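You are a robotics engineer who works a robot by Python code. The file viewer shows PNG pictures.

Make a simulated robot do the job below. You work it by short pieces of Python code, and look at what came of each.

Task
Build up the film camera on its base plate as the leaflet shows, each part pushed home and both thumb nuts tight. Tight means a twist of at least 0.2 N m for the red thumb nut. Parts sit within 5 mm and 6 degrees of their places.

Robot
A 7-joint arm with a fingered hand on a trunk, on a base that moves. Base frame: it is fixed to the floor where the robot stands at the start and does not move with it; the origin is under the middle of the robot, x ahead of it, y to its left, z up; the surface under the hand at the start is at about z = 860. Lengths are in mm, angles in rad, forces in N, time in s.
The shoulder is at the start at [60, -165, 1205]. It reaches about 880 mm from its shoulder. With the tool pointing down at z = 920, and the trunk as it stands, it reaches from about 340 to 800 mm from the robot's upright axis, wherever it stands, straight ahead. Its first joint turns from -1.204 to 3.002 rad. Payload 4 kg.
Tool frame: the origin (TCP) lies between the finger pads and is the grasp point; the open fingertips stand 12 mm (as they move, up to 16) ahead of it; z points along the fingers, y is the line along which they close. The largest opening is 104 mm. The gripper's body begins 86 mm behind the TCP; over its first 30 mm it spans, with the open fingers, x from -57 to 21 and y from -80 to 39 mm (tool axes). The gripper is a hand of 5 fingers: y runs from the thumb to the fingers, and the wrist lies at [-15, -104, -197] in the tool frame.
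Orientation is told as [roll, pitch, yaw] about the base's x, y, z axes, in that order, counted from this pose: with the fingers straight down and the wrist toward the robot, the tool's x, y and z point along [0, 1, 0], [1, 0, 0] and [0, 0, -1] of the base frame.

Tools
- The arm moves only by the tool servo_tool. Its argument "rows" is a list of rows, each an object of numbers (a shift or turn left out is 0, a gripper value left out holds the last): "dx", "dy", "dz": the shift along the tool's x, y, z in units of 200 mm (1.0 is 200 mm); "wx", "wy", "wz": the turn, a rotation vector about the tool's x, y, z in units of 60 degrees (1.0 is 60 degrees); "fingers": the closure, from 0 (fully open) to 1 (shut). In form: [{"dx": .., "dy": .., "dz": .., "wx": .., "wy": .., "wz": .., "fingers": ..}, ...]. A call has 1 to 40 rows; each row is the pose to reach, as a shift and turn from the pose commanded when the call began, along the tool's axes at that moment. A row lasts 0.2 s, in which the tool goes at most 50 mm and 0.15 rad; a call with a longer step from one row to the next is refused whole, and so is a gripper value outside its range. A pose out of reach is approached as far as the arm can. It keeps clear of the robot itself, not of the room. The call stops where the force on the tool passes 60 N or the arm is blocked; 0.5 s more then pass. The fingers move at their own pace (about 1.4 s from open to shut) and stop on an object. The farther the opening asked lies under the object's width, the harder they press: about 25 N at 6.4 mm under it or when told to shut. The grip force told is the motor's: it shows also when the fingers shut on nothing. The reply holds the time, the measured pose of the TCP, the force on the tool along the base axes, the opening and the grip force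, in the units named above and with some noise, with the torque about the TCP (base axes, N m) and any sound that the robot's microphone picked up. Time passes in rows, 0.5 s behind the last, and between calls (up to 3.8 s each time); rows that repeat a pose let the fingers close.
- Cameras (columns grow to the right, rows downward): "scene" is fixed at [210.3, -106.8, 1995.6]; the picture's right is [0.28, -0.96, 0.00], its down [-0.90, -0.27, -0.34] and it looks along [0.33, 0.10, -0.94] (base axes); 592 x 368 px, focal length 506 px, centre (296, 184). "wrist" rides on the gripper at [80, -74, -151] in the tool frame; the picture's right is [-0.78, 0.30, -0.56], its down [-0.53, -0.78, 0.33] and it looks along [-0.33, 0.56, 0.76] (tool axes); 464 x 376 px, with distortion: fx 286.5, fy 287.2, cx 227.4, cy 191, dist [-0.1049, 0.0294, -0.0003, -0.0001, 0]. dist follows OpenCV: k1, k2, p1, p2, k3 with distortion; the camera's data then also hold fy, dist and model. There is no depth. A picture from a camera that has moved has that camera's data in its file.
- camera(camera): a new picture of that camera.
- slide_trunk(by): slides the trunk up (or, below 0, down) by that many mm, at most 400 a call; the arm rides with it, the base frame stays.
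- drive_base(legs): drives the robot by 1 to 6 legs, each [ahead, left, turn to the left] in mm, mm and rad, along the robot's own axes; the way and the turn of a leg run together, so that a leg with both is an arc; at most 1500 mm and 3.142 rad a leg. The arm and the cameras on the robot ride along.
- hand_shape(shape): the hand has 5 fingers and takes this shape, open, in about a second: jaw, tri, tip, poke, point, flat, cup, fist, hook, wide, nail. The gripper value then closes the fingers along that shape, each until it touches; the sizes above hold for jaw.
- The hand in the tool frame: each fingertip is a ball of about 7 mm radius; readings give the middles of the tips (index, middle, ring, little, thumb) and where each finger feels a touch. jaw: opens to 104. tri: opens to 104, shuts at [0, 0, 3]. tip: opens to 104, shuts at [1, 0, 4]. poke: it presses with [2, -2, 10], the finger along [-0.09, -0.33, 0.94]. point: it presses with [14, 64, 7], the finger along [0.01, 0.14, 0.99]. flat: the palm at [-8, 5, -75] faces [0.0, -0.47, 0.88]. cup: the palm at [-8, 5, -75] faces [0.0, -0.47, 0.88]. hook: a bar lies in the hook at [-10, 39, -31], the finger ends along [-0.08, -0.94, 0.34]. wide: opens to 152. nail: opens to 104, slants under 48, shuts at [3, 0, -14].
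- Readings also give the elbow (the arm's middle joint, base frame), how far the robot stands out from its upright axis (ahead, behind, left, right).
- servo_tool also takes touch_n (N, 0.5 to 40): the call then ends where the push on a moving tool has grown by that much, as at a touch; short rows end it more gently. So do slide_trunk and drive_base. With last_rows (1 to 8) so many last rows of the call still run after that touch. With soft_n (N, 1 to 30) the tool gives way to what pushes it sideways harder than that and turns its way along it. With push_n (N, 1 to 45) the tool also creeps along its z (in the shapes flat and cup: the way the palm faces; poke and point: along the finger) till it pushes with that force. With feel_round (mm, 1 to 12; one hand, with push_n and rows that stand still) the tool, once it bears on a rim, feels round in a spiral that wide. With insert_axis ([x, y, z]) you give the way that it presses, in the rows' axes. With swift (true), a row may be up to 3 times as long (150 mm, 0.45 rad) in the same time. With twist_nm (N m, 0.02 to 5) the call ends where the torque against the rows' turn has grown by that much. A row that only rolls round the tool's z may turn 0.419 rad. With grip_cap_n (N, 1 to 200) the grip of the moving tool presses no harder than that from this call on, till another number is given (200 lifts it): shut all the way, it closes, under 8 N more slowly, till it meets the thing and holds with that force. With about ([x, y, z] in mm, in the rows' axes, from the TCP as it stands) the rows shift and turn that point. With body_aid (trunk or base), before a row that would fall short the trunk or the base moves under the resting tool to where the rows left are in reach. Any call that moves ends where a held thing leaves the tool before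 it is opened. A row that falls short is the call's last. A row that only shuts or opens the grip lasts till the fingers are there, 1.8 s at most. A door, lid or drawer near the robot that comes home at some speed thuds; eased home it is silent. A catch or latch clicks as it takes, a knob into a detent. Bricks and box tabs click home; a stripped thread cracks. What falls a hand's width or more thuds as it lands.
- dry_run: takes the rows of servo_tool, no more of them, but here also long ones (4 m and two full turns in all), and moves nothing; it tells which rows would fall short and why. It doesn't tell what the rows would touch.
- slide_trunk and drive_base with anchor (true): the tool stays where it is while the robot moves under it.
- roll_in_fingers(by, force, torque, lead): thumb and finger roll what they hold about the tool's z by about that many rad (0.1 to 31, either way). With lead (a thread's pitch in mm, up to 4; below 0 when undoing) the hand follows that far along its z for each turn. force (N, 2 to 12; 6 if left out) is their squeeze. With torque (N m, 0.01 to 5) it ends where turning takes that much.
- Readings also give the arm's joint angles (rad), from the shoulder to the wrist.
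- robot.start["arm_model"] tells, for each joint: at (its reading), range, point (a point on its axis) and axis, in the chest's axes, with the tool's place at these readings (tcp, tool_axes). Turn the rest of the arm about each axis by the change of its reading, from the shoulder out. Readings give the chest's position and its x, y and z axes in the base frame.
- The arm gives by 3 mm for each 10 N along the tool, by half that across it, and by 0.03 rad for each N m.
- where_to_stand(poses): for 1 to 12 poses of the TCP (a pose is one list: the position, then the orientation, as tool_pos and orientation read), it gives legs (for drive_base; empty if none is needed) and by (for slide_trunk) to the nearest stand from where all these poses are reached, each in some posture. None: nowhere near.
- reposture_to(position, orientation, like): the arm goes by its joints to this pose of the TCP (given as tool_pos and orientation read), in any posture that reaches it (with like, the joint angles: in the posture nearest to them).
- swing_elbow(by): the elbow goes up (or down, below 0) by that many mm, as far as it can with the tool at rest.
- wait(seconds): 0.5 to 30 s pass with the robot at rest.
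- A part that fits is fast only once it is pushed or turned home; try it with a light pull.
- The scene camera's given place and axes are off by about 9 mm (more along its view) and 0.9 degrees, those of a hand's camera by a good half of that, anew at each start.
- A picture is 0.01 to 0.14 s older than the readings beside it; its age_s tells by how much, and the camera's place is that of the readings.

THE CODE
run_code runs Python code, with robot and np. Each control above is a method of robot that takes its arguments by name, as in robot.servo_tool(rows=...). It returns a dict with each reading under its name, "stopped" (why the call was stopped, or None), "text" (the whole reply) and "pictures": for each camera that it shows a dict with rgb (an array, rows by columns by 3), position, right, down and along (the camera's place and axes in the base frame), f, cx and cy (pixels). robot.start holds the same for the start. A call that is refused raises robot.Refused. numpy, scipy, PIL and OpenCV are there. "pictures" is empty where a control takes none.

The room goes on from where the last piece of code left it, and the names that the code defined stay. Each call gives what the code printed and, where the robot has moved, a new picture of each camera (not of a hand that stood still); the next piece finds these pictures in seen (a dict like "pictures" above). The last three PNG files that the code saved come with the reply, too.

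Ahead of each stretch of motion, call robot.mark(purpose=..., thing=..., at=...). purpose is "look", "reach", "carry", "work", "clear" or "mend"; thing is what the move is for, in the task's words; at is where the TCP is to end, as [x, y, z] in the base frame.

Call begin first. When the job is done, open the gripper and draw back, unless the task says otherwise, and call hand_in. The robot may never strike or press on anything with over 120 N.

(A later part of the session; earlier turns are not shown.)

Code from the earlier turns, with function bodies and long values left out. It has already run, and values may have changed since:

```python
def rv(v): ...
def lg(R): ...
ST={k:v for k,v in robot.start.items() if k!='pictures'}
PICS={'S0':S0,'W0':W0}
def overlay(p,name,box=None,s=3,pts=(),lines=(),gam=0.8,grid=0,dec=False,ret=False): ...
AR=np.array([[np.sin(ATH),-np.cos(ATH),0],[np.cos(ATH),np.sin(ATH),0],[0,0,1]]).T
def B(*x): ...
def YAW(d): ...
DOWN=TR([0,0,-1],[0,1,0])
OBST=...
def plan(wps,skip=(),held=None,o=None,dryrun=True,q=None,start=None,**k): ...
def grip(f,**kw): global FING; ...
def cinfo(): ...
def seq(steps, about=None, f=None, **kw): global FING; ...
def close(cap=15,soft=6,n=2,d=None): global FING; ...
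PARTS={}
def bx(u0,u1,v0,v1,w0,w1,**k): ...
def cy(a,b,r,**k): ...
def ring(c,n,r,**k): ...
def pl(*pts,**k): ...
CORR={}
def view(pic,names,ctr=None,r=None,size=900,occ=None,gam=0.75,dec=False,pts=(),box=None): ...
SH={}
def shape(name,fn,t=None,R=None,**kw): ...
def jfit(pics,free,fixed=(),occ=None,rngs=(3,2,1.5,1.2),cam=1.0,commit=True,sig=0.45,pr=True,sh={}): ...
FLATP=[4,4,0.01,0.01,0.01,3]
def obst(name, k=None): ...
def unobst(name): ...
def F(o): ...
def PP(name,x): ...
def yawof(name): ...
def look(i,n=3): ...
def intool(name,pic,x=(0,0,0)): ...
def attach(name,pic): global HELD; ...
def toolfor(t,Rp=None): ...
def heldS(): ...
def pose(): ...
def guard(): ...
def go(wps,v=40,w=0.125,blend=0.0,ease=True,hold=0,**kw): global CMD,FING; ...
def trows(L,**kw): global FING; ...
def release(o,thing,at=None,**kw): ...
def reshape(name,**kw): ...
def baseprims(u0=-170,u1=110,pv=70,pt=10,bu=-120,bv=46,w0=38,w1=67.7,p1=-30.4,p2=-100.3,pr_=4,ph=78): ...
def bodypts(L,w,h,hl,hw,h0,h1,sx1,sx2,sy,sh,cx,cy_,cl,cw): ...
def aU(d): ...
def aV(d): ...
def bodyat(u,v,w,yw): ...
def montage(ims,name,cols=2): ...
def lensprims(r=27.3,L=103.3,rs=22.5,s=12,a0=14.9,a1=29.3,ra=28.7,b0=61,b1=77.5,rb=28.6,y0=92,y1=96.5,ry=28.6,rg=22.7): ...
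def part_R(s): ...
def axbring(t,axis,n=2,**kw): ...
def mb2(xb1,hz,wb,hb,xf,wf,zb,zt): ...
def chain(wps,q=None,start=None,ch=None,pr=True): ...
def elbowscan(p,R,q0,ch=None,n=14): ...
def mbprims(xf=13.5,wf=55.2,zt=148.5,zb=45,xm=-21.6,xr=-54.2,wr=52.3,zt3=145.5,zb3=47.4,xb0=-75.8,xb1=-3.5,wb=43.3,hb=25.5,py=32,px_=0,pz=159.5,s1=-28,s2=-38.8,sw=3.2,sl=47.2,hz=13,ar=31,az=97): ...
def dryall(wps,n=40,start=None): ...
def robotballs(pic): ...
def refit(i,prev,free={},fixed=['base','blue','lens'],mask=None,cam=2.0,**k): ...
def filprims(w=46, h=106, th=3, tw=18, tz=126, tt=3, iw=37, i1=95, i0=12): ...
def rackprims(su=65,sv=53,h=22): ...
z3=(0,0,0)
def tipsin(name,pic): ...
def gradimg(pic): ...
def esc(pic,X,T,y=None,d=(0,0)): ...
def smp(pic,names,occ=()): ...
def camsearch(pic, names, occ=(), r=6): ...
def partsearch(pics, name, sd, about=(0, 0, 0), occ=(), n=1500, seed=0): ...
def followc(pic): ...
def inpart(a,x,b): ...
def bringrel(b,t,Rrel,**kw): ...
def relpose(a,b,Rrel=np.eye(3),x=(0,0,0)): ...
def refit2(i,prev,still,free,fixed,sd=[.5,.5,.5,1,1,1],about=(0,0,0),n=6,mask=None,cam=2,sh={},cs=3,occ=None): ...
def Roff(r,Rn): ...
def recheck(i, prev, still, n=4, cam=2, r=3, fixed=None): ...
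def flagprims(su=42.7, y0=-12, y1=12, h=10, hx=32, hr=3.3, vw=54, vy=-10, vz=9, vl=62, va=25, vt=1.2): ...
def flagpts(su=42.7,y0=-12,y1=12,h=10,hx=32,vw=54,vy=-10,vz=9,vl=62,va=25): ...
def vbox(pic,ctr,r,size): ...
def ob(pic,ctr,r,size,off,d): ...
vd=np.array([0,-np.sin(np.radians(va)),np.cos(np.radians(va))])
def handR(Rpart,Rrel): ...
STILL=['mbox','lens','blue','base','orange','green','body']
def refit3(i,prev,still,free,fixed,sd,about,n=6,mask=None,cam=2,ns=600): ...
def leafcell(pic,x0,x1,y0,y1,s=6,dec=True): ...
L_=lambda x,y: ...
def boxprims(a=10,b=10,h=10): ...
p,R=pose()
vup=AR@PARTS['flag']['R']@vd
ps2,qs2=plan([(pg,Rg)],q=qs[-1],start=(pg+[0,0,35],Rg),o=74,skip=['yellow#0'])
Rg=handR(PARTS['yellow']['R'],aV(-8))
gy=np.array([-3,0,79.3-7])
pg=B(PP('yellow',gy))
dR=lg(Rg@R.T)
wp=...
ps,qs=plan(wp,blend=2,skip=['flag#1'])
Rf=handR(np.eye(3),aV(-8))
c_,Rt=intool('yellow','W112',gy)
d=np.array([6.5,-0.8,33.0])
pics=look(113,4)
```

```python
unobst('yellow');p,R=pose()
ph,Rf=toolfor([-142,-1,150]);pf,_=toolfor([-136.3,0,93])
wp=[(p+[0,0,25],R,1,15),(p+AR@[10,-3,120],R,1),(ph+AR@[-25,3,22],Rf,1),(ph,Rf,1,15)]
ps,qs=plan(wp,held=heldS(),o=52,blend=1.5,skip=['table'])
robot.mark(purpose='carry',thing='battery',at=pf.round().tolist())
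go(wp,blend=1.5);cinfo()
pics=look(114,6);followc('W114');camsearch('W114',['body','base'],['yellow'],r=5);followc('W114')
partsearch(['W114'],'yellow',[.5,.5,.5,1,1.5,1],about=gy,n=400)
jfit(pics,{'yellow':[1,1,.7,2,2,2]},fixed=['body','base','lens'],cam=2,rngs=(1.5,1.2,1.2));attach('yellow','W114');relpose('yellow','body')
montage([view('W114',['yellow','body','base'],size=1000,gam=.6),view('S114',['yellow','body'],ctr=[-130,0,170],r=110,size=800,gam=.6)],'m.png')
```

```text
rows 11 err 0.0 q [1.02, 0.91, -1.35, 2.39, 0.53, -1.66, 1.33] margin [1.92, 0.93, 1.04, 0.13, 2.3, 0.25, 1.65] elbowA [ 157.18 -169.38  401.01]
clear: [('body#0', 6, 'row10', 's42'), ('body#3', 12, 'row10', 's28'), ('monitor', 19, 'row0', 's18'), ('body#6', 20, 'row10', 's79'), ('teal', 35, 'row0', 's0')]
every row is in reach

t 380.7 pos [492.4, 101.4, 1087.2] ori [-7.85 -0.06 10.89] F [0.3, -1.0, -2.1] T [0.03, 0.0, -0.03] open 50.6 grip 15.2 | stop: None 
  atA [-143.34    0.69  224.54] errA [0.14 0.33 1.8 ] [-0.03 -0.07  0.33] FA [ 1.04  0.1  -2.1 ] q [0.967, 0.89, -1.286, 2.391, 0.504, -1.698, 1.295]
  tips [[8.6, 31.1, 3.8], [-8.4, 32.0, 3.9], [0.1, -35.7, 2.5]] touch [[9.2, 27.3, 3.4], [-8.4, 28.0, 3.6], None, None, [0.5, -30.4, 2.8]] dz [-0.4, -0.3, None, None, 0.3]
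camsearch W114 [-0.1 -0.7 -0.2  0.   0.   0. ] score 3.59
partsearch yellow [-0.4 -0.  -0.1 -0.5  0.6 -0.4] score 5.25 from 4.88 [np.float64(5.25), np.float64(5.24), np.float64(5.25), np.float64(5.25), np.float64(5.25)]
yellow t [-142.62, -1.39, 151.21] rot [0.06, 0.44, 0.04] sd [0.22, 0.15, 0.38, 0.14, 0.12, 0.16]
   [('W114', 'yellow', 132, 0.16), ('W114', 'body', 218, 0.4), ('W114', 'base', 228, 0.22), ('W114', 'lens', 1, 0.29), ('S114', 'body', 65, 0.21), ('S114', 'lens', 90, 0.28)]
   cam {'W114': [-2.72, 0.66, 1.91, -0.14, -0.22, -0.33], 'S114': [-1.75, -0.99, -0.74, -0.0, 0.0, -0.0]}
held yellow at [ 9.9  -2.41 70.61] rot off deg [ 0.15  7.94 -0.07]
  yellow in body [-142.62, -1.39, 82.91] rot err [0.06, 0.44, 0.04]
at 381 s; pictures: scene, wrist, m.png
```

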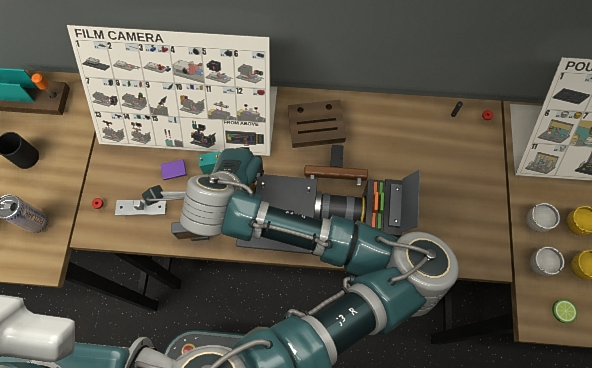

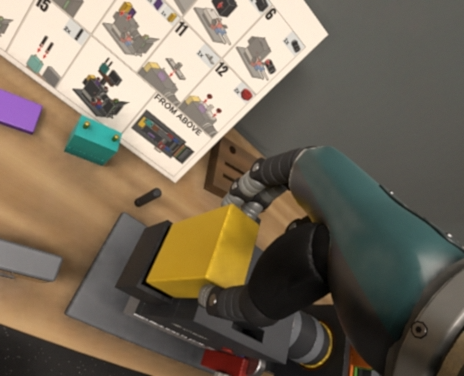

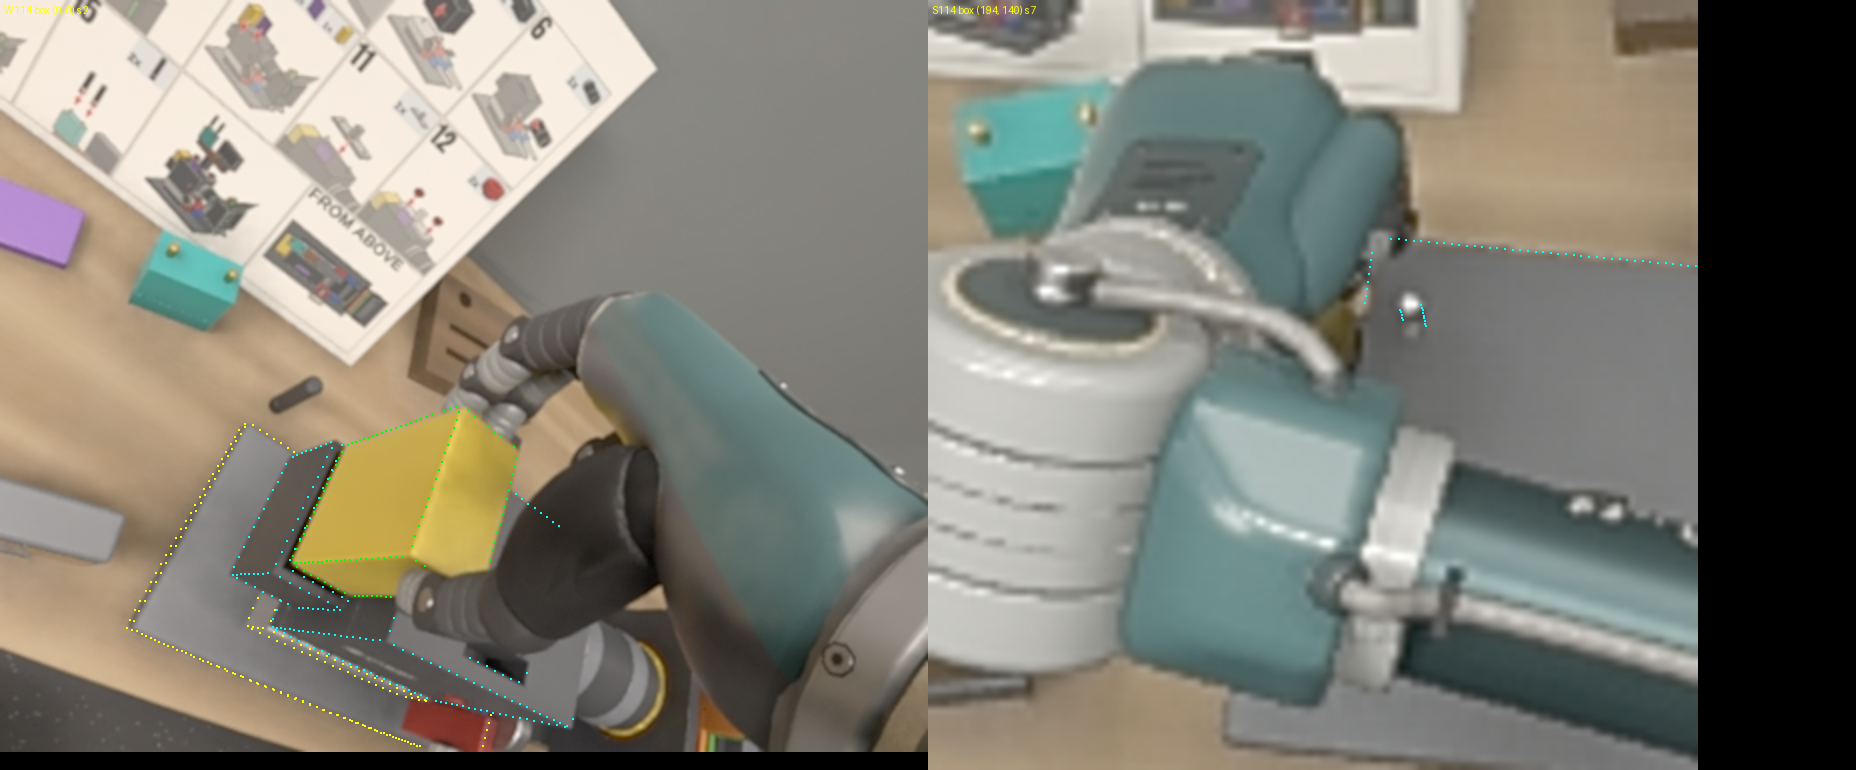

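```python
jfit(['W114','S114','S106','S111','W106','W110','W92','W95'],{'yellow':[1,1,.7,2,2,2],'body':[.01]*6},fixed=['base','lens'],sh={'body':dict(L=1,hl=1,hw=1,h0=1.5,h1=1.5,ht=.7)},cam=2,rngs=(1.5,1.2,1.2),occ=['yellow','body','base','lens','mbox','flag']) if False else None
ty=(PARTS['yellow']['t'].copy(),PARTS['yellow']['R'].copy())
PARTS['yellow']['t']=np.array([0,0,-3000.])
PICS['W114']['mask']=[[(171,222),(231,202),(262,222),(250,300),(176,299),(145,282)]]
jfit(['W114','S106','S111','W106','W110'],{'body':[.01]*6},fixed=['base'],sh={'body':dict(L=1,hl=1,hw=1,h0=1.5,h1=1.5,ht=.7)},cam=2,rngs=(2,1.5,1.2))
PICS['W114']['mask']=[];followc('W114');relpose('yellow','body')
montage([view('W114',['yellow','body','base'],size=1000,gam=.5,box=(90,195,230,325)),overlay('W114','',box=(90,195,230,325),s=7,gam=.45,ret=True)],'m.png')
```

```text
body t [-0.0, 0.0, 68.3] rot [0.0, 0.0, -0.01] sd [0.01, 0.01, 0.01, 0.01, 0.01, 0.01]
  shape body {'L': (119.8, 0.2), 'hl': (39.0, 0.2), 'hw': (66.8, 0.2), 'h0': (19.9, 0.5), 'h1': (69.3, 0.4), 'ht': (3.7, 0.1)}
   [('W114', 'body', 218, 0.2), ('W114', 'base', 228, 0.22), ('S106', 'body', 227, 0.2), ('S106', 'base', 167, 0.3), ('S111', 'body', 227, 0.2), ('S111', 'base', 168, 0.27), ('W106', 'body', 238, 0.19), ('W106', 'base', 182, 0.2), ('W110', 'body', 250, 0.21), ('W110', 'base', 170, 0.24)]
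   cam {'W114': [-2.67, 0.52, 2.02, -0.13, -0.22, -0.3], 'S106': [-1.53, -0.51, -1.44, 0.0, 0.0, -0.0], 'S111': [-1.5, -0.54, -1.31, 0.0, 0.0, -0.0], 'W106': [-0.95, -0.37, 1.18, -0.21, 0.19, -0.12], 'W110': [-1.08, -1.41, 1.42, -0.29, 0.11, -0.2]}
  yellow in body [-142.63, -1.34, 82.8] rot err [0.05, 0.44, 0.03]
at 381 s; pictures: m.png
```

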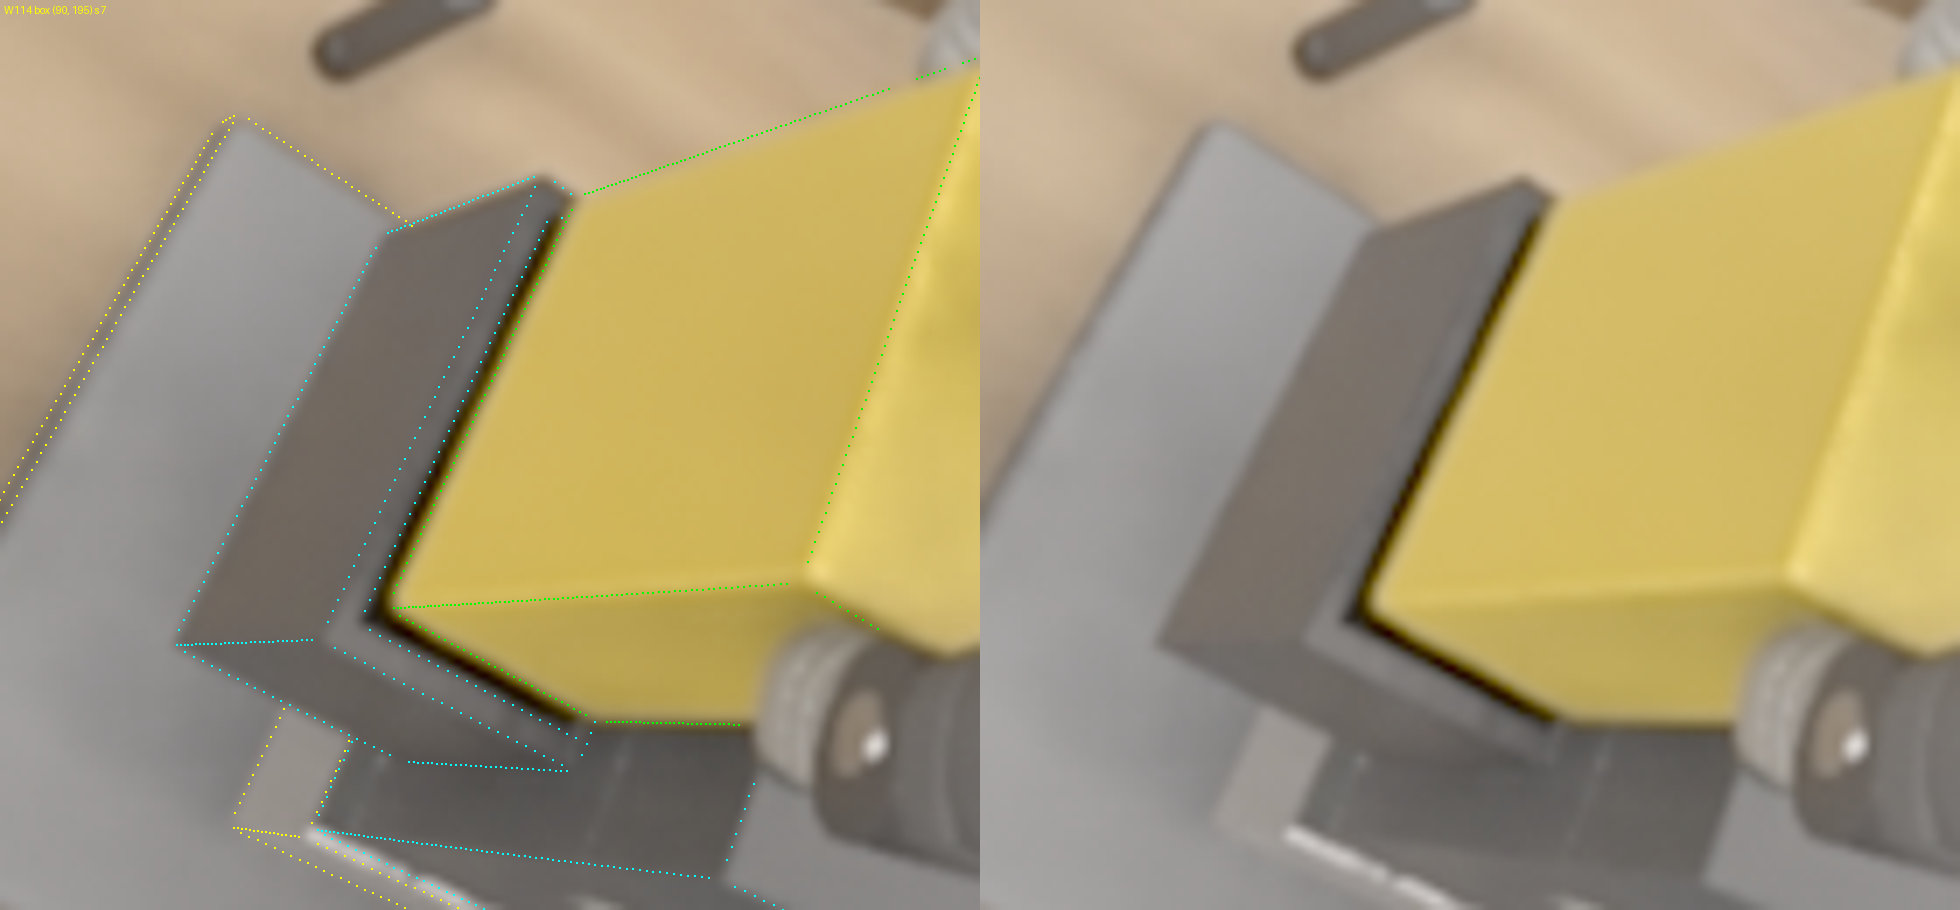

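```python
bringrel('body',(-138.0,0,73.0),np.eye(3),n=2)
pics=recheck(115,'W114',['body','base']);relpose('yellow','body')
montage([view('W115',['yellow','body','base'],size=1000,gam=.5,box=(90,195,230,325))],'m.png')
```

```text
t 381.4 pos [494.2, 99.4, 1075.3] ori [-8.19 -0.11 10.37] F [-0.1, -0.4, -2.7] T [0.01, 0.0, 0.0] open 50.6 grip 15.2 | stop: None 
  moved [  4.03   0.17 -11.12] [-0.03 -0.52 -0.48] nowA [-139.67    0.58  213.56] FA [ 0.37 -0.18 -2.7 ] TA [0.0, 0.01, 0.0]
camsearch W115 [-1.9 -0.8  2.2 -0.1 -0.2 -0.3] score 3.67
body t [-0.0, 0.0, 68.3] rot [0.01, -0.0, -0.01] sd [0.01, 0.01, 0.01, 0.01, 0.01, 0.01]
   [('W115', 'body', 222, 0.23), ('W115', 'base', 233, 0.22)]
   cam {'W115': [-2.3, -0.41, 1.34, -0.17, -0.31, -0.3]}
  yellow in body [-138.69, -0.13, 72.24] rot err [0.05, 0.01, -0.45]
at 381 s; pictures: scene, wrist, m.png
```

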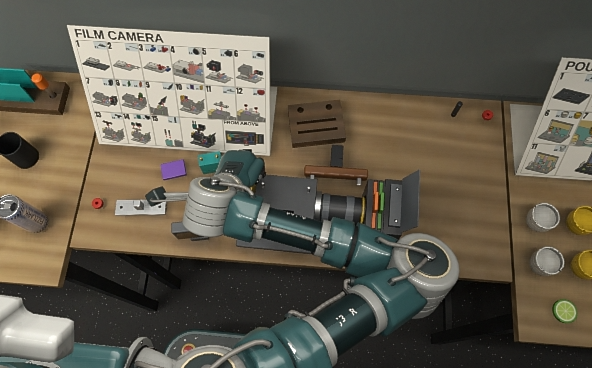

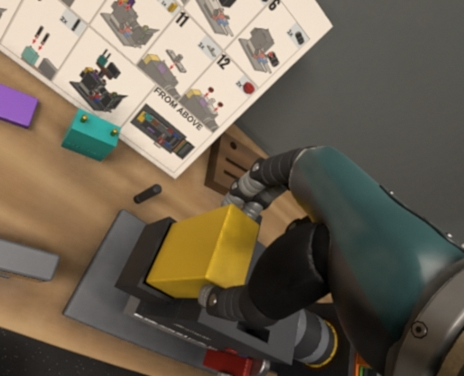

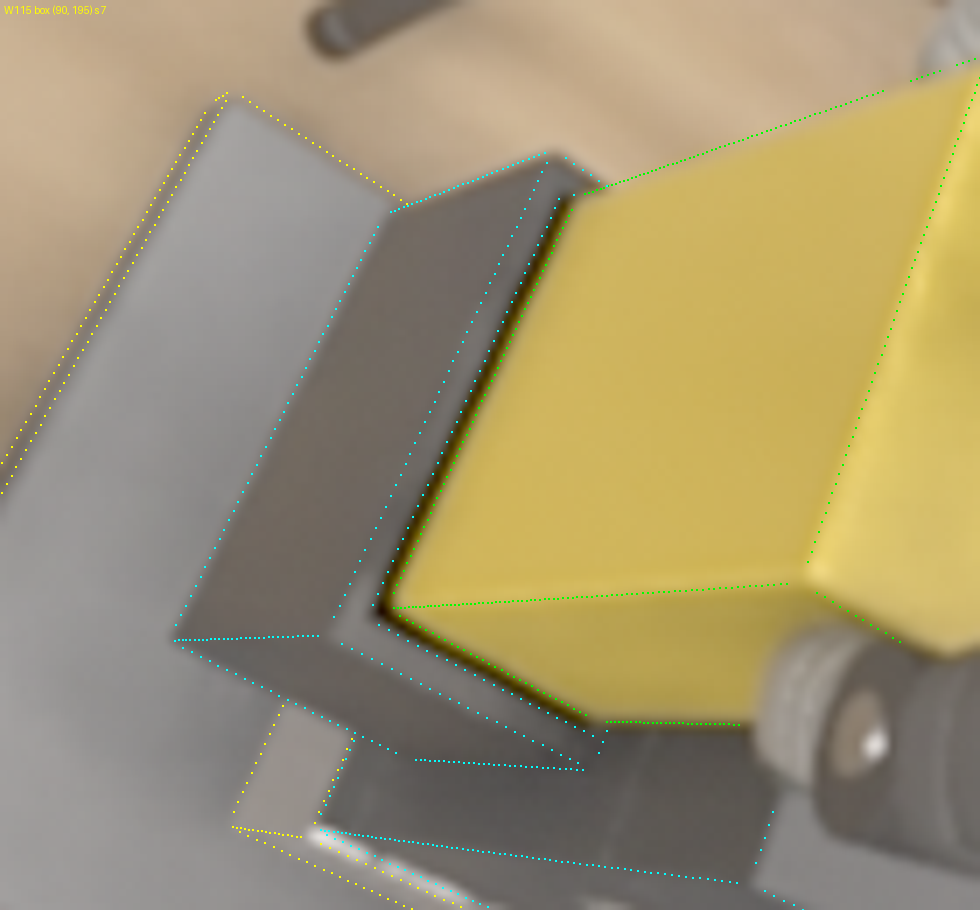

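```python
dn=np.array([0,0,-1.]);c0_=np.array([0.5,0.1,0]);r_=(0,0,0.4)
seq([(c0_+dn*s,r_) for s in (1.5,3.5,5.5,8,11,15,20,25,30,35)],about=PARTS['yellow']['t'],touch_n=2.5);cinfo()
if not ST['stopped']:
    seq([(dn*s,z3) for s in (3,6,8,10,12,14,16,18,20,22)],touch_n=11);cinfo();print(ST.get('heard'))
pics=recheck(116,'W115',['body','base']);relpose('yellow','body')
montage([view('W116',['yellow','body','base'],size=1000,gam=.5,box=(70,150,300,350))],'m.png')
```

```text
t 382.6 pos [493.9, 97.4, 1074.6] ori [-8.19 -0.11 10.94] F [-0.6, 0.6, -2.2] T [0.0, -0.03, -0.01] open 50.5 grip 15.6 | stop: stopped in row 3: the force on the tool changed by as much as was asked; the commanded pose now lies on the row's line, as far along as the tool got {'stopped in row 3': "the force on the tool changed by as much as was asked; the commanded pose now lies on the row's line, as far along as the tool got"}
  moved [-1.05 -0.4  -2.38] [-0.07  0.16  0.56] nowA [-140.72    0.18  211.18] FA [-0.7  -0.47 -2.2 ] TA [0.03, -0.01, -0.01]
  tips [[8.6, 31.1, 3.8], [-8.4, 32.0, 3.9], [1.0, -36.2, 3.1]] touch [[8.9, 27.3, 5.0], [-7.9, 26.6, 4.6], None, None, [0.6, -30.9, 2.9]] dz [1.2, 0.7, None, None, -0.2]
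camsearch W116 [-3.6 -0.7  0.6 -0.2 -0.3 -0.3] score 3.60
body t [-0.0, 0.01, 68.3] rot [0.01, -0.0, -0.02] sd [0.01, 0.01, 0.01, 0.01, 0.01, 0.01]
   [('W116', 'body', 216, 0.26), ('W116', 'base', 230, 0.2)]
   cam {'W116': [-2.06, -1.12, 1.12, -0.11, -0.03, -0.23]}
  yellow in body [-138.98, -0.28, 70.55] rot err [-0.07, -0.11, 0.04]
at 383 s; pictures: scene, wrist, m.png
```

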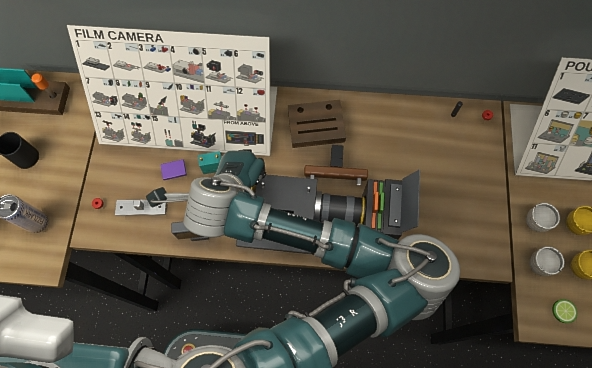

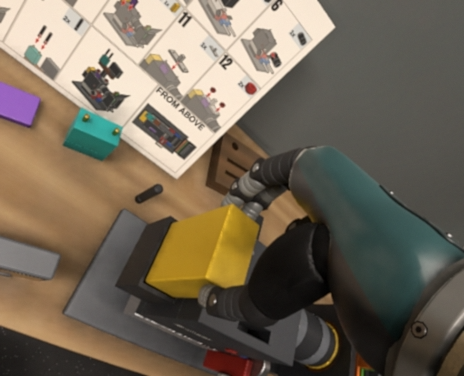

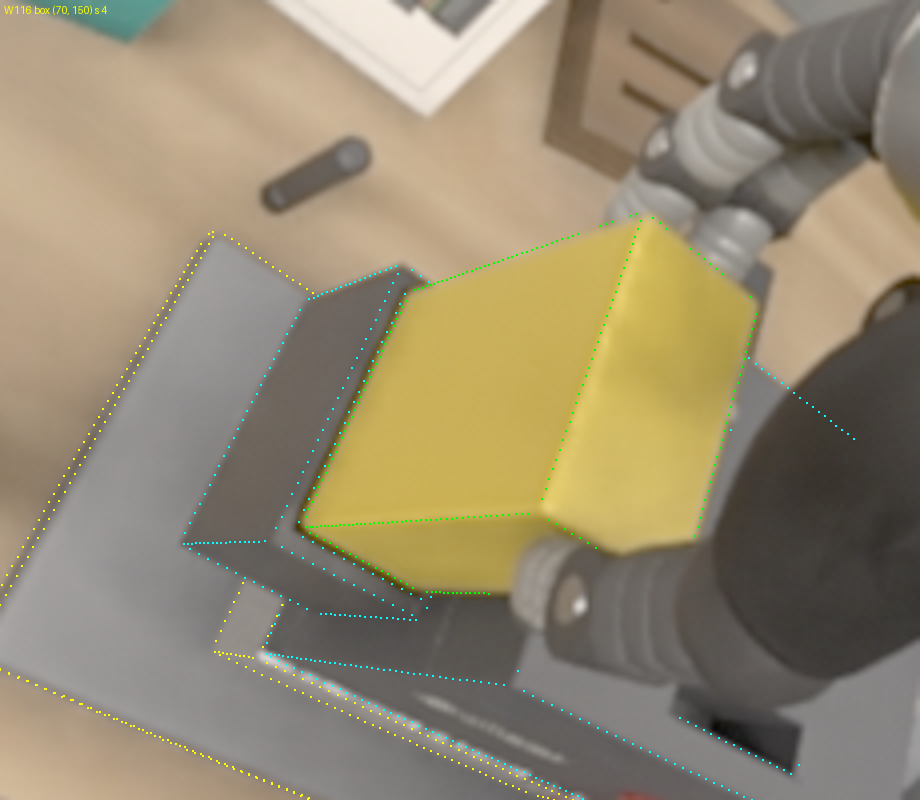

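```python
c0_=np.array([1.5,0.3,0])
seq([(c0_+[0,0,0.5],z3),(c0_+[0,0,0.3],z3)]+[(c0_+dn*s,z3) for s in (1.5,3.5,5.5,8,11,15,20,25,30,34)],touch_n=3);cinfo()
if not ST['stopped']:
    seq([(dn*s,z3) for s in (3,6,8,10,12,14,16,18,20,22)],touch_n=11);cinfo();print(ST.get('heard'))
pics=recheck(117,'W116',['body','base']);relpose('yellow','body')
montage([view('W117',['yellow','body','base'],size=1000,gam=.5,box=(70,150,300,350))],'m.png')
```

```text
t 384.0 pos [494.4, 96.8, 1074.8] ori [-8.08  0.   10.94] F [-0.4, 0.7, -0.6] T [0.04, 0.05, -0.01] open 50.8 grip 15.4 | stop: stopped in row 5: the force on the tool changed by as much as was asked; the commanded pose now lies on the row's line, as far along as the tool got {'stopped in row 5': "the force on the tool changed by as much as was asked; the commanded pose now lies on the row's line, as far along as the tool got"}
  moved [3.62 1.32 1.35] [-0.01 -0.04 -0.06] nowA [-137.1     1.5   212.54] FA [-0.76 -0.26 -0.6 ] TA [-0.04, 0.05, -0.01]
  tips [[9.9, 31.6, 4.6], [-8.2, 32.1, 3.8], [-0.9, -35.8, 2.0]] touch [[9.8, 27.1, 4.1], [-9.1, 27.1, 3.8], None, None, [0.6, -31.1, 3.6]] dz [-0.5, 0.0, None, None, 1.6]
camsearch W117 [-0.2  0.1  2.3 -0.1 -0.  -0.2] score 3.62
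body t [-0.0, 0.01, 68.3] rot [0.01, -0.0, -0.02] sd [0.01, 0.01, 0.01, 0.01, 0.01, 0.01]
   [('W117', 'body', 226, 0.22), ('W117', 'base', 231, 0.21)]
   cam {'W117': [-1.68, -0.14, 1.14, -0.08, -0.3, -0.25]}
  yellow in body [-136.77, -0.06, 71.32] rot err [-0.12, 0.13, -0.0]
at 384 s; pictures: scene, wrist, m.png
```

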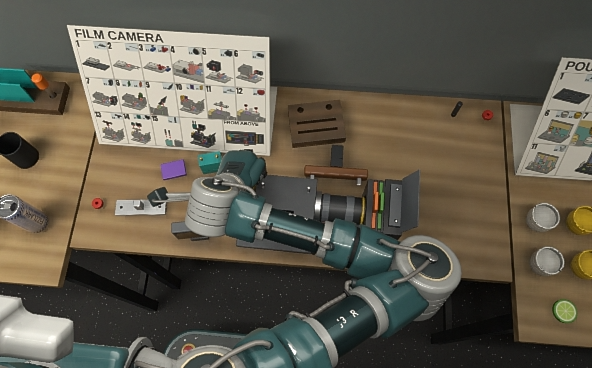

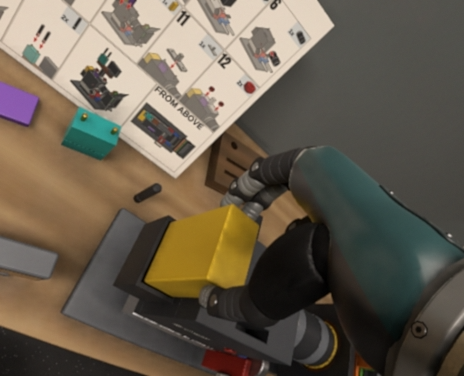

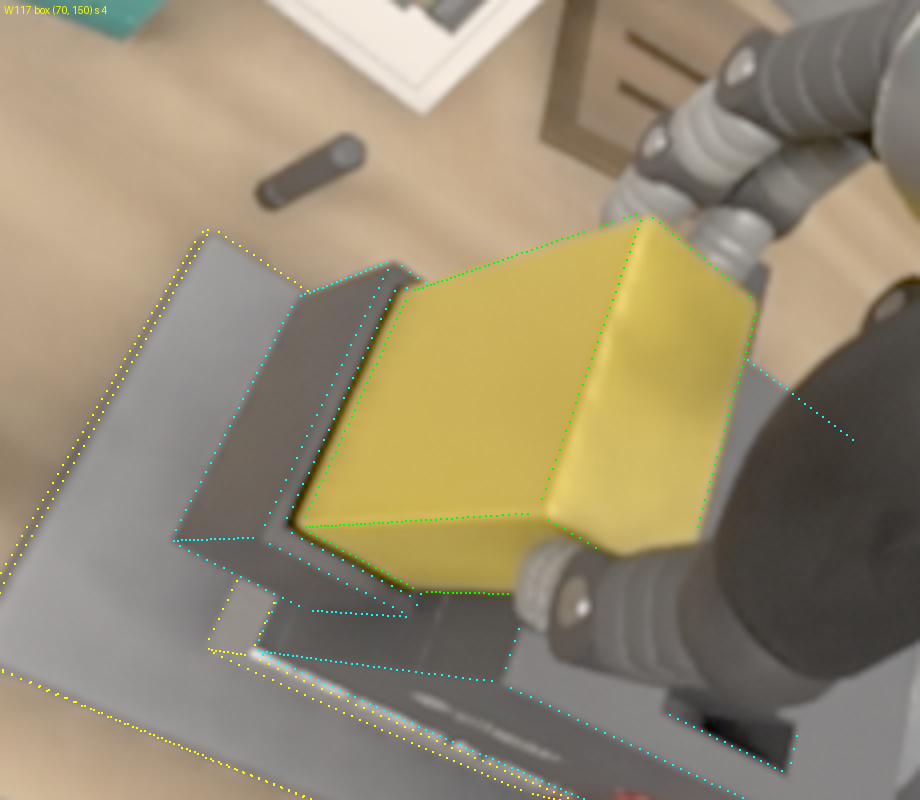

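```python
partsearch(['W117'],'yellow',[.5,.5,.5,1,1.5,1],about=gy,n=400)
jfit(['W117'],{'yellow':[1,1,.7,2,2,2]},fixed=['body','base'],cam=2,rngs=(1.5,1.2,1.2));attach('yellow','W117');relpose('yellow','body')
ims=[overlay(n,'',box=(110,205,200,310),s=7,gam=.45,ret=True) for n in('W115','W116','W117')]
ims+=[overlay(n,'',box=(0,0,464,376),s=1,gam=.5,ret=True).resize((630,510)) for n in('W59','W60','W61','W62','W63','W65') if n in PICS]
montage(ims,'m.png',3)
```

```text
partsearch yellow [ 0.2  0.   0.  -0.3  1.6  0.9] score 5.03 from 4.43 [np.float64(5.03), np.float64(5.03), np.float64(5.03), np.float64(5.03), np.float64(5.03)]
yellow t [-138.7, -0.33, 139.47] rot [-0.46, 1.97, 0.77] sd [0.2, 0.15, 0.37, 0.13, 0.13, 0.16]
   [('W117', 'yellow', 139, 0.19), ('W117', 'body', 224, 0.22), ('W117', 'base', 232, 0.21)]
   cam {'W117': [-1.75, -0.14, 1.11, -0.08, -0.32, -0.25]}
held yellow at [11.85 -2.72 70.49] rot off deg [ 0.45  9.77 -0.89]
  yellow in body [-138.7, -0.38, 71.18] rot err [-0.47, 1.97, 0.79]
montage scaled by 0.898
at 384 s; pictures: m.png
```

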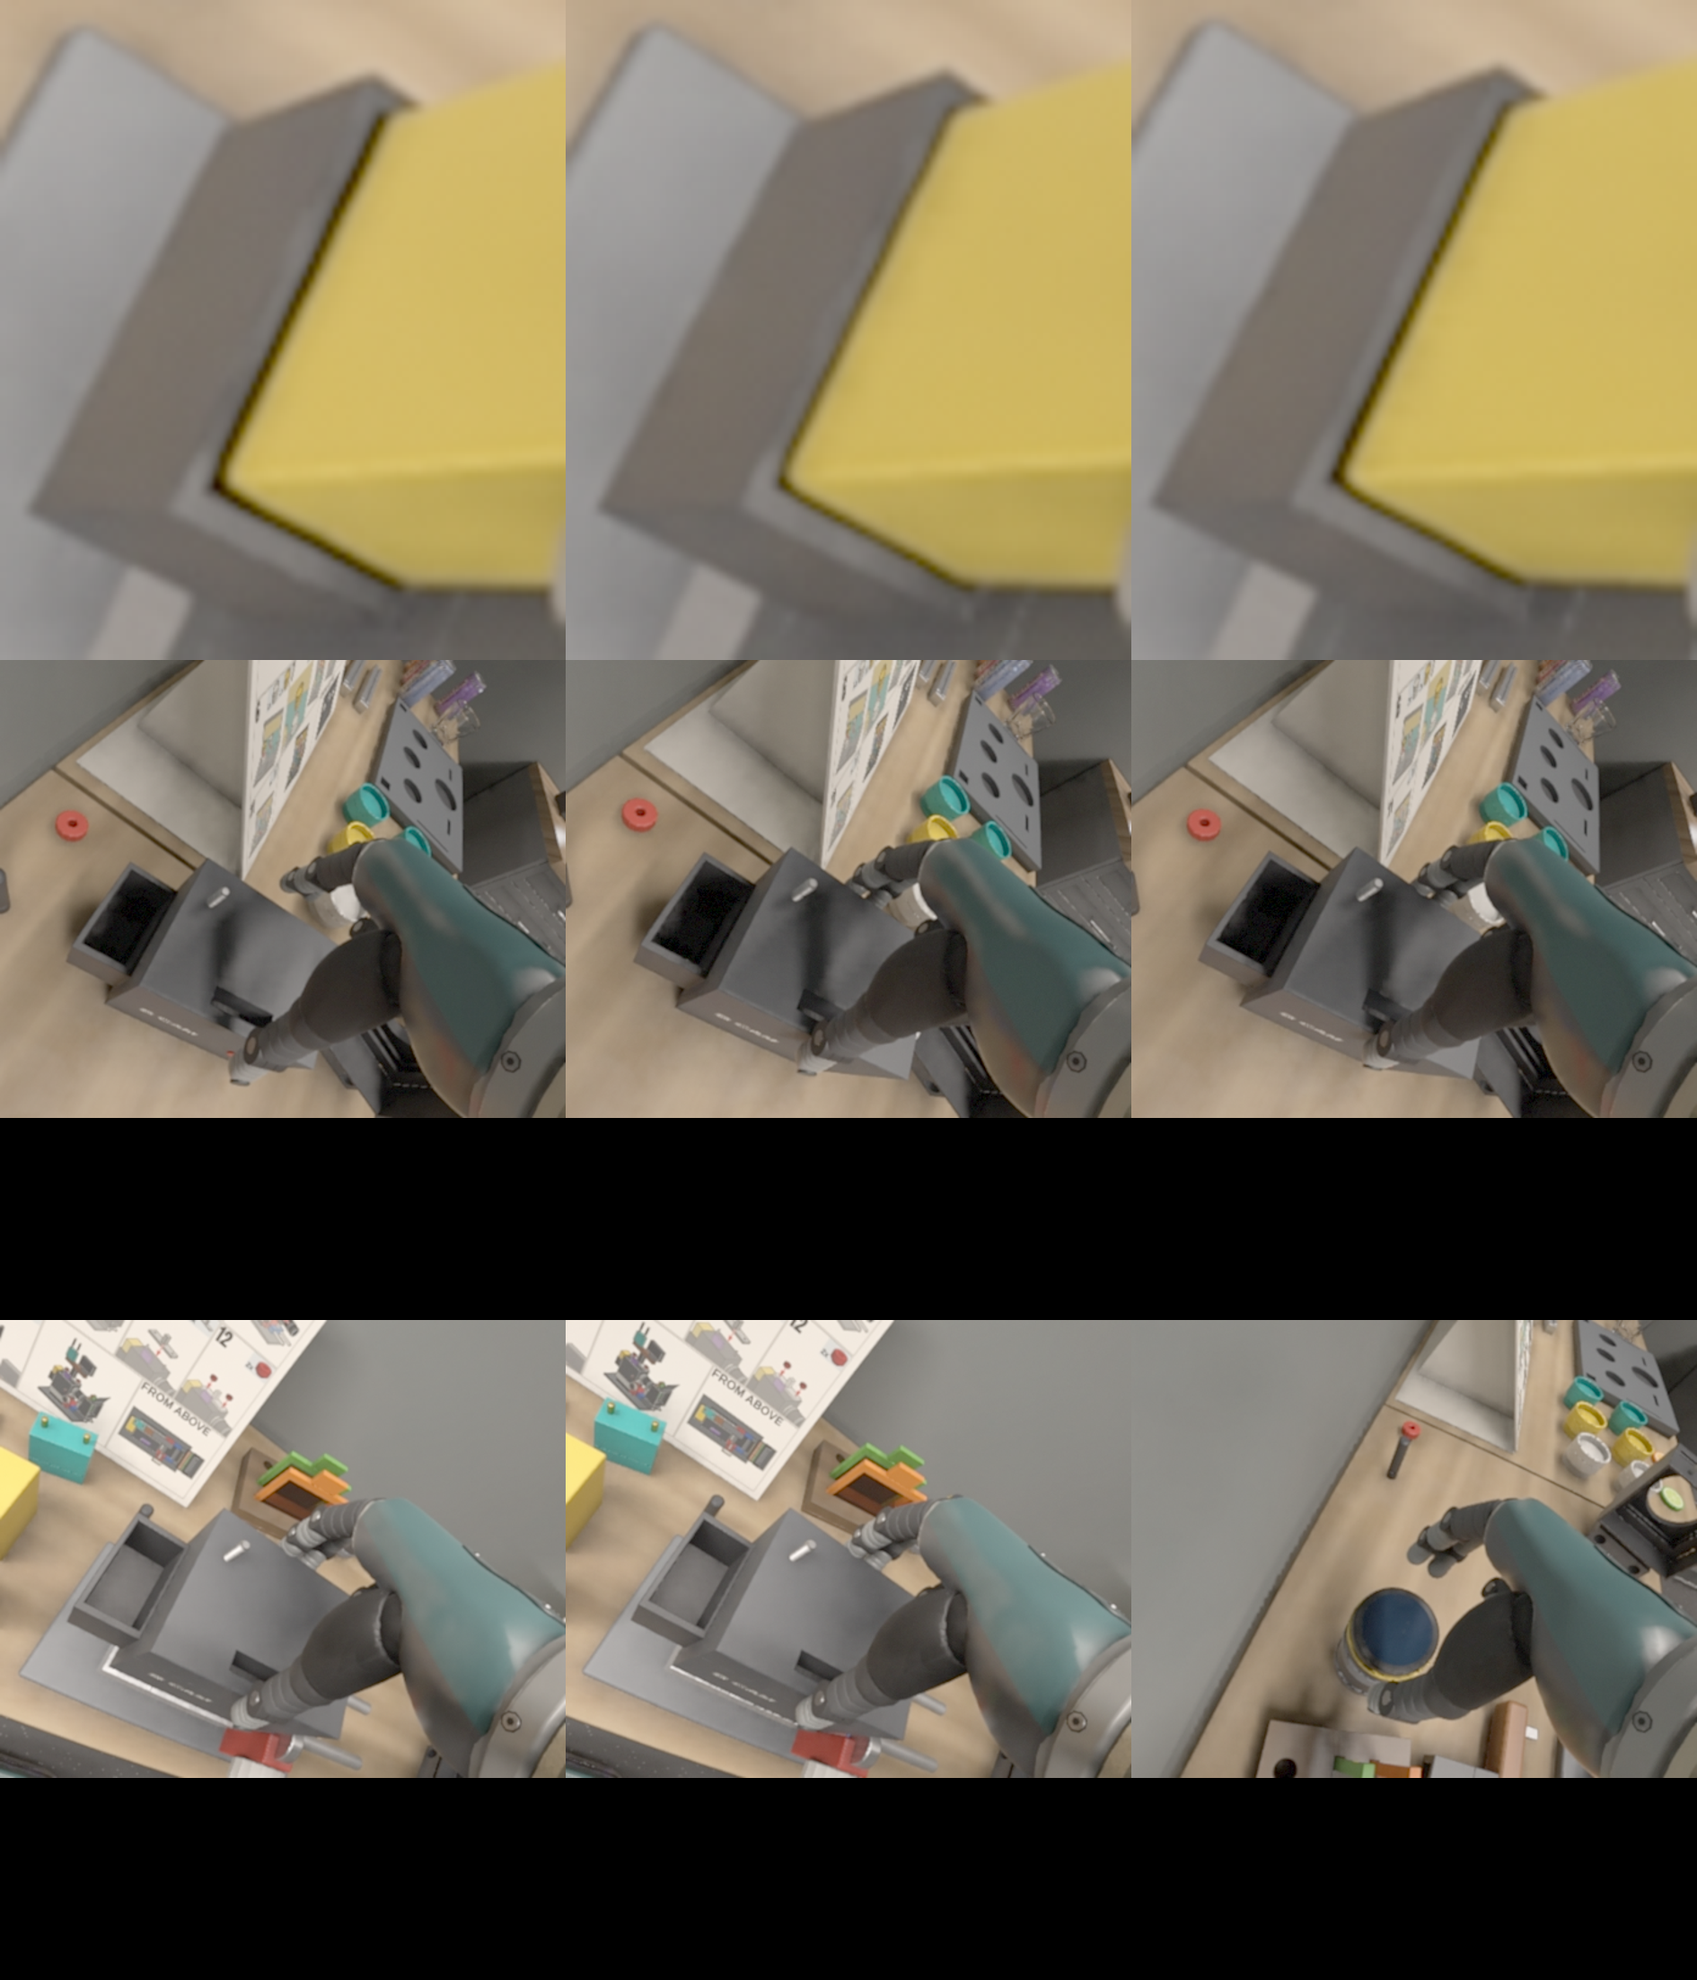

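```python
def bodyprims2(L=120,w=88,h=106,mz=65,mr=35,ml=10,mi=26,hl=36,hw=66,h0=30,h1=78,ht=4,hf=3.5,hs=4,sx1=-15,sx2=-105,sy=22,sh=20,sr=3,cx=-60,cy_=-28,cl=40,cw=11):
    P=[bx(-L,0,-w/2,w/2,0,h),cy([0,0,mz],[ml,0,mz],mr,wt=.4),ring([ml,0,mz],[1,0,0],mi,wt=.5),bx(-L-hl,-L,-hw/2,hw/2,h0,h1)]
    P+=[pl([-L-hf,-hw/2+hs,h1],[-L-hl+ht,-hw/2+hs,h1],[-L-hl+ht,hw/2-hs,h1],[-L-hf,hw/2-hs,h1],[-L-hf,-hw/2+hs,h1])]
    P+=[cy([x,sy,h],[x,sy,h+sh],sr,ends='',wt=.4) for x in(sx1,sx2)]
    P+=[pl([cx-cl/2,cy_-cw/2,h],[cx+cl/2,cy_-cw/2,h],[cx+cl/2,cy_+cw/2,h],[cx-cl/2,cy_+cw/2,h],[cx-cl/2,cy_-cw/2,h])]
    return P
d=dict(SH['body'][1]);d.update(hf=3.7,hs=4,ht=4);shape('body',bodyprims2,[0,0,68.3],0,**d)
Bsave=(PARTS['body']['t'].copy(),PARTS['body']['R'].copy())
partsearch(['W64'],'body',[1,1,1,.5,.5,.5],about=(-60,0,50),n=400)
jfit(['W64'],{'body':[2,2,2,1,1,1]},sh={'body':dict(hl=.7,hw=.7,h1=.7,ht=1,hf=1,hs=1)},cam=.01,rngs=(1.5,1.2,1.2))
montage([view('W64',['body'],size=1000,gam=.5,box=(50,150,190,290)),overlay('W64','',box=(50,150,190,290),s=7,gam=.5,ret=True)],'m.png')
PARTS['body']['t'],PARTS['body']['R']=Bsave
```

```text
partsearch body [-0.7 -1.3  1.1  0.1  0.2 -0.2] score 4.12 from 3.43 [np.float64(4.12), np.float64(4.12), np.float64(4.12), np.float64(4.12), np.float64(4.12)]
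body t [-0.91, -2.85, 69.91] rot [0.02, 0.06, -0.31] sd [0.14, 0.12, 0.22, 0.05, 0.08, 0.06]
  shape body {'hl': (39.0, 0.1), 'hw': (67.2, 0.2), 'h1': (68.7, 0.2), 'ht': (3.3, 0.1), 'hf': (4.9, 0.3), 'hs': (4.0, 0.1)}
   [('W64', 'body', 303, 0.15)]
   cam {'W64': [-0.0, -0.0, 0.0, -0.0, -0.0, -0.0]}
at 384 s; pictures: m.png
```

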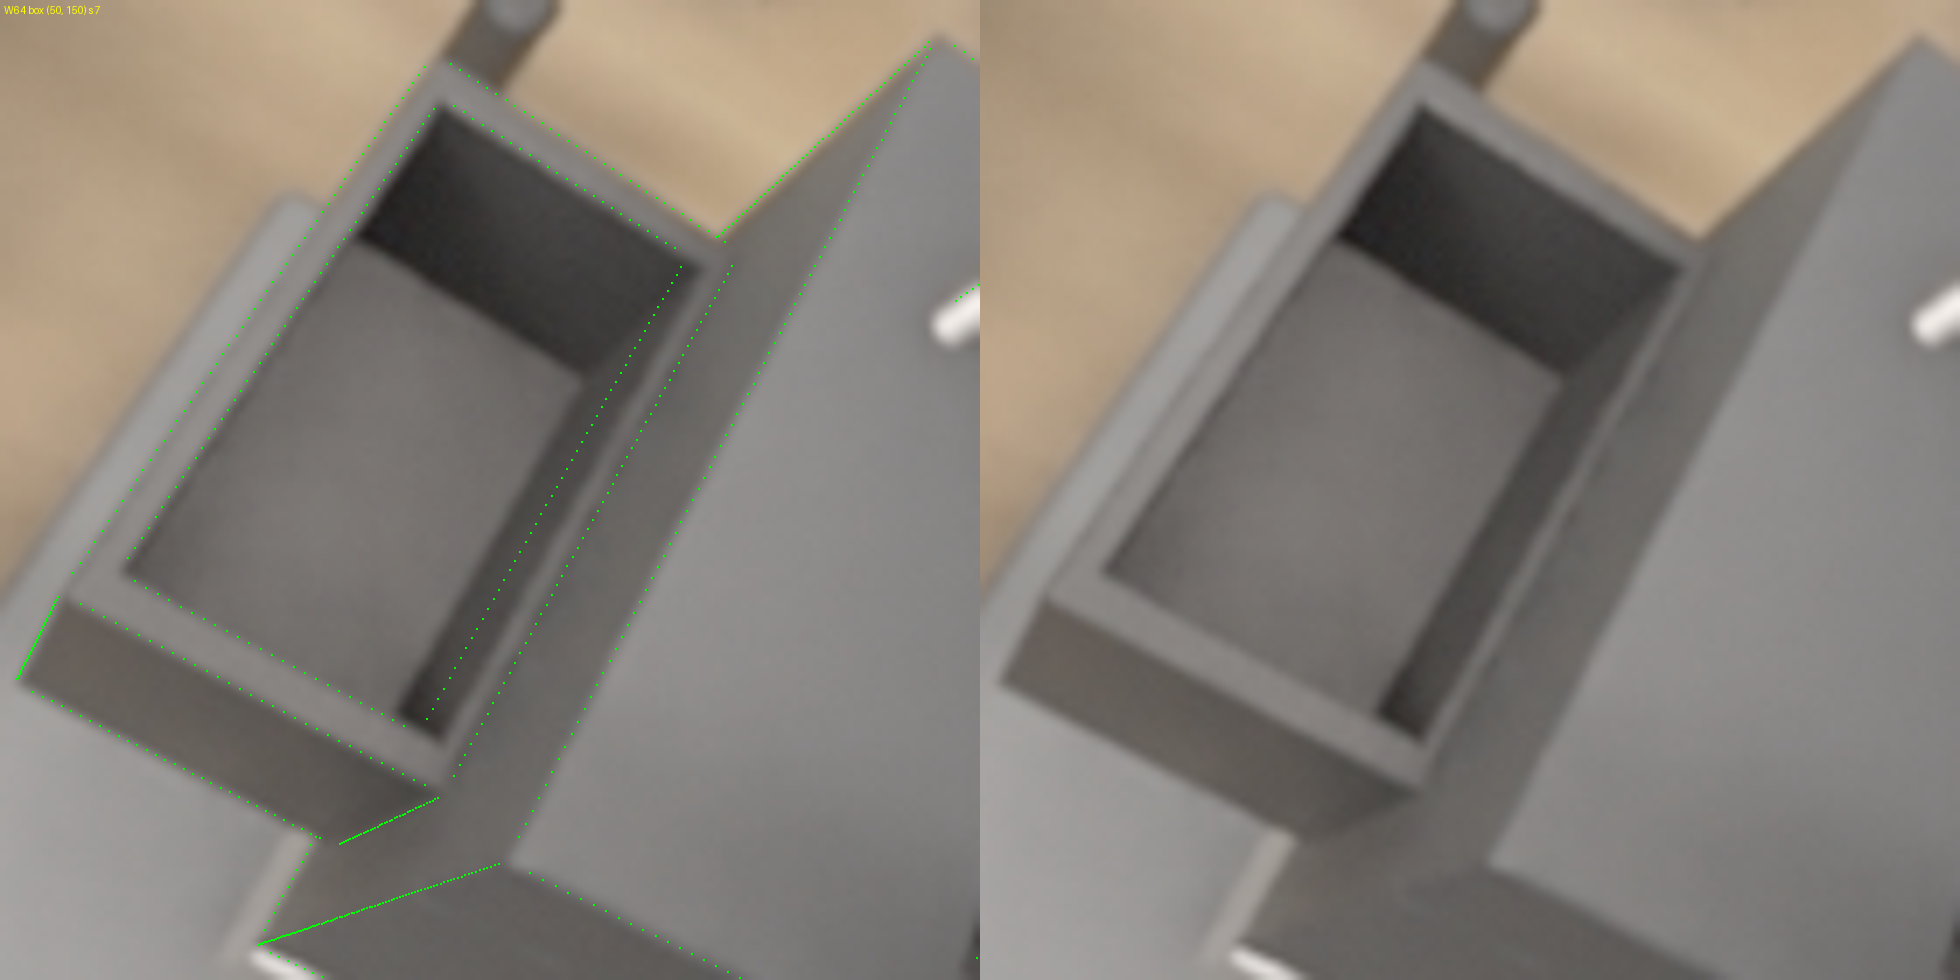

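```python
reshape('body',hf=2.6,ht=3.5,hs=3.9,h1=69.0,hw=67.0)
bringrel('body',(-139.1,0.1,72.4),np.eye(3),n=2,grip_cap_n=20);cinfo()
pics=recheck(118,'W117',['body','base'])
jfit(['W118'],{'yellow':[.3,.3,.3,1,1.5,1]},fixed=['body','base'],cam=2,rngs=(2,1.5,1.2));attach('yellow','W118');relpose('yellow','body')
montage([view('W118',['yellow','body','base'],size=900,gam=.5,box=(110,205,200,310)),overlay('W118','',box=(110,205,200,310),s=10,gam=.45,ret=True)],'m.png')
```

```text
t 384.7 pos [493.3, 98.7, 1075.5] ori [-10.37  -0.46  10.37] F [-0.2, 0.4, -2.6] T [0.01, 0.01, -0.01] open 49.4 grip 20.4 | stop: None 
  moved [-4.38 -0.23  1.42] [ 0.49 -2.25 -0.54] nowA [-141.48    1.28  213.95] FA [-0.43 -0.12 -2.6 ] TA [-0.01, 0.01, -0.01]
  tips [[8.6, 31.7, 4.0], [-8.2, 32.1, 3.8], [-0.2, -34.6, 3.0]] touch [[9.3, 28.3, 4.0], [-9.0, 27.8, 4.1], None, None, [-0.7, -30.2, 2.9]] dz [0.0, 0.3, None, None, -0.1]
camsearch W118 [-3.1 -0.4  0.3 -0.1 -0.3 -0.2] score 3.62
body t [-0.0, 0.0, 68.3] rot [0.0, -0.0, -0.01] sd [0.01, 0.01, 0.01, 0.01, 0.01, 0.01]
   [('W118', 'body', 221, 0.19), ('W118', 'base', 229, 0.19)]
   cam {'W118': [-2.3, -0.19, 1.63, -0.1, -0.16, -0.3]}
yellow t [-138.23, 0.54, 140.96] rot [0.29, -1.38, -0.25] sd [0.15, 0.12, 0.23, 0.14, 0.12, 0.16]
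   [('W118', 'yellow', 132, 0.17), ('W118', 'body', 224, 0.2), ('W118', 'base', 230, 0.2)]
   cam {'W118': [-1.92, -0.07, 1.58, -0.11, -0.1, -0.32]}
held yellow at [10.69 -2.46 70.56] rot off deg [ 0.27  8.88 -0.32]
  yellow in body [-138.23, 0.53, 72.66] rot err [0.29, -1.38, -0.25]
at 385 s; pictures: scene, wrist, m.png
```

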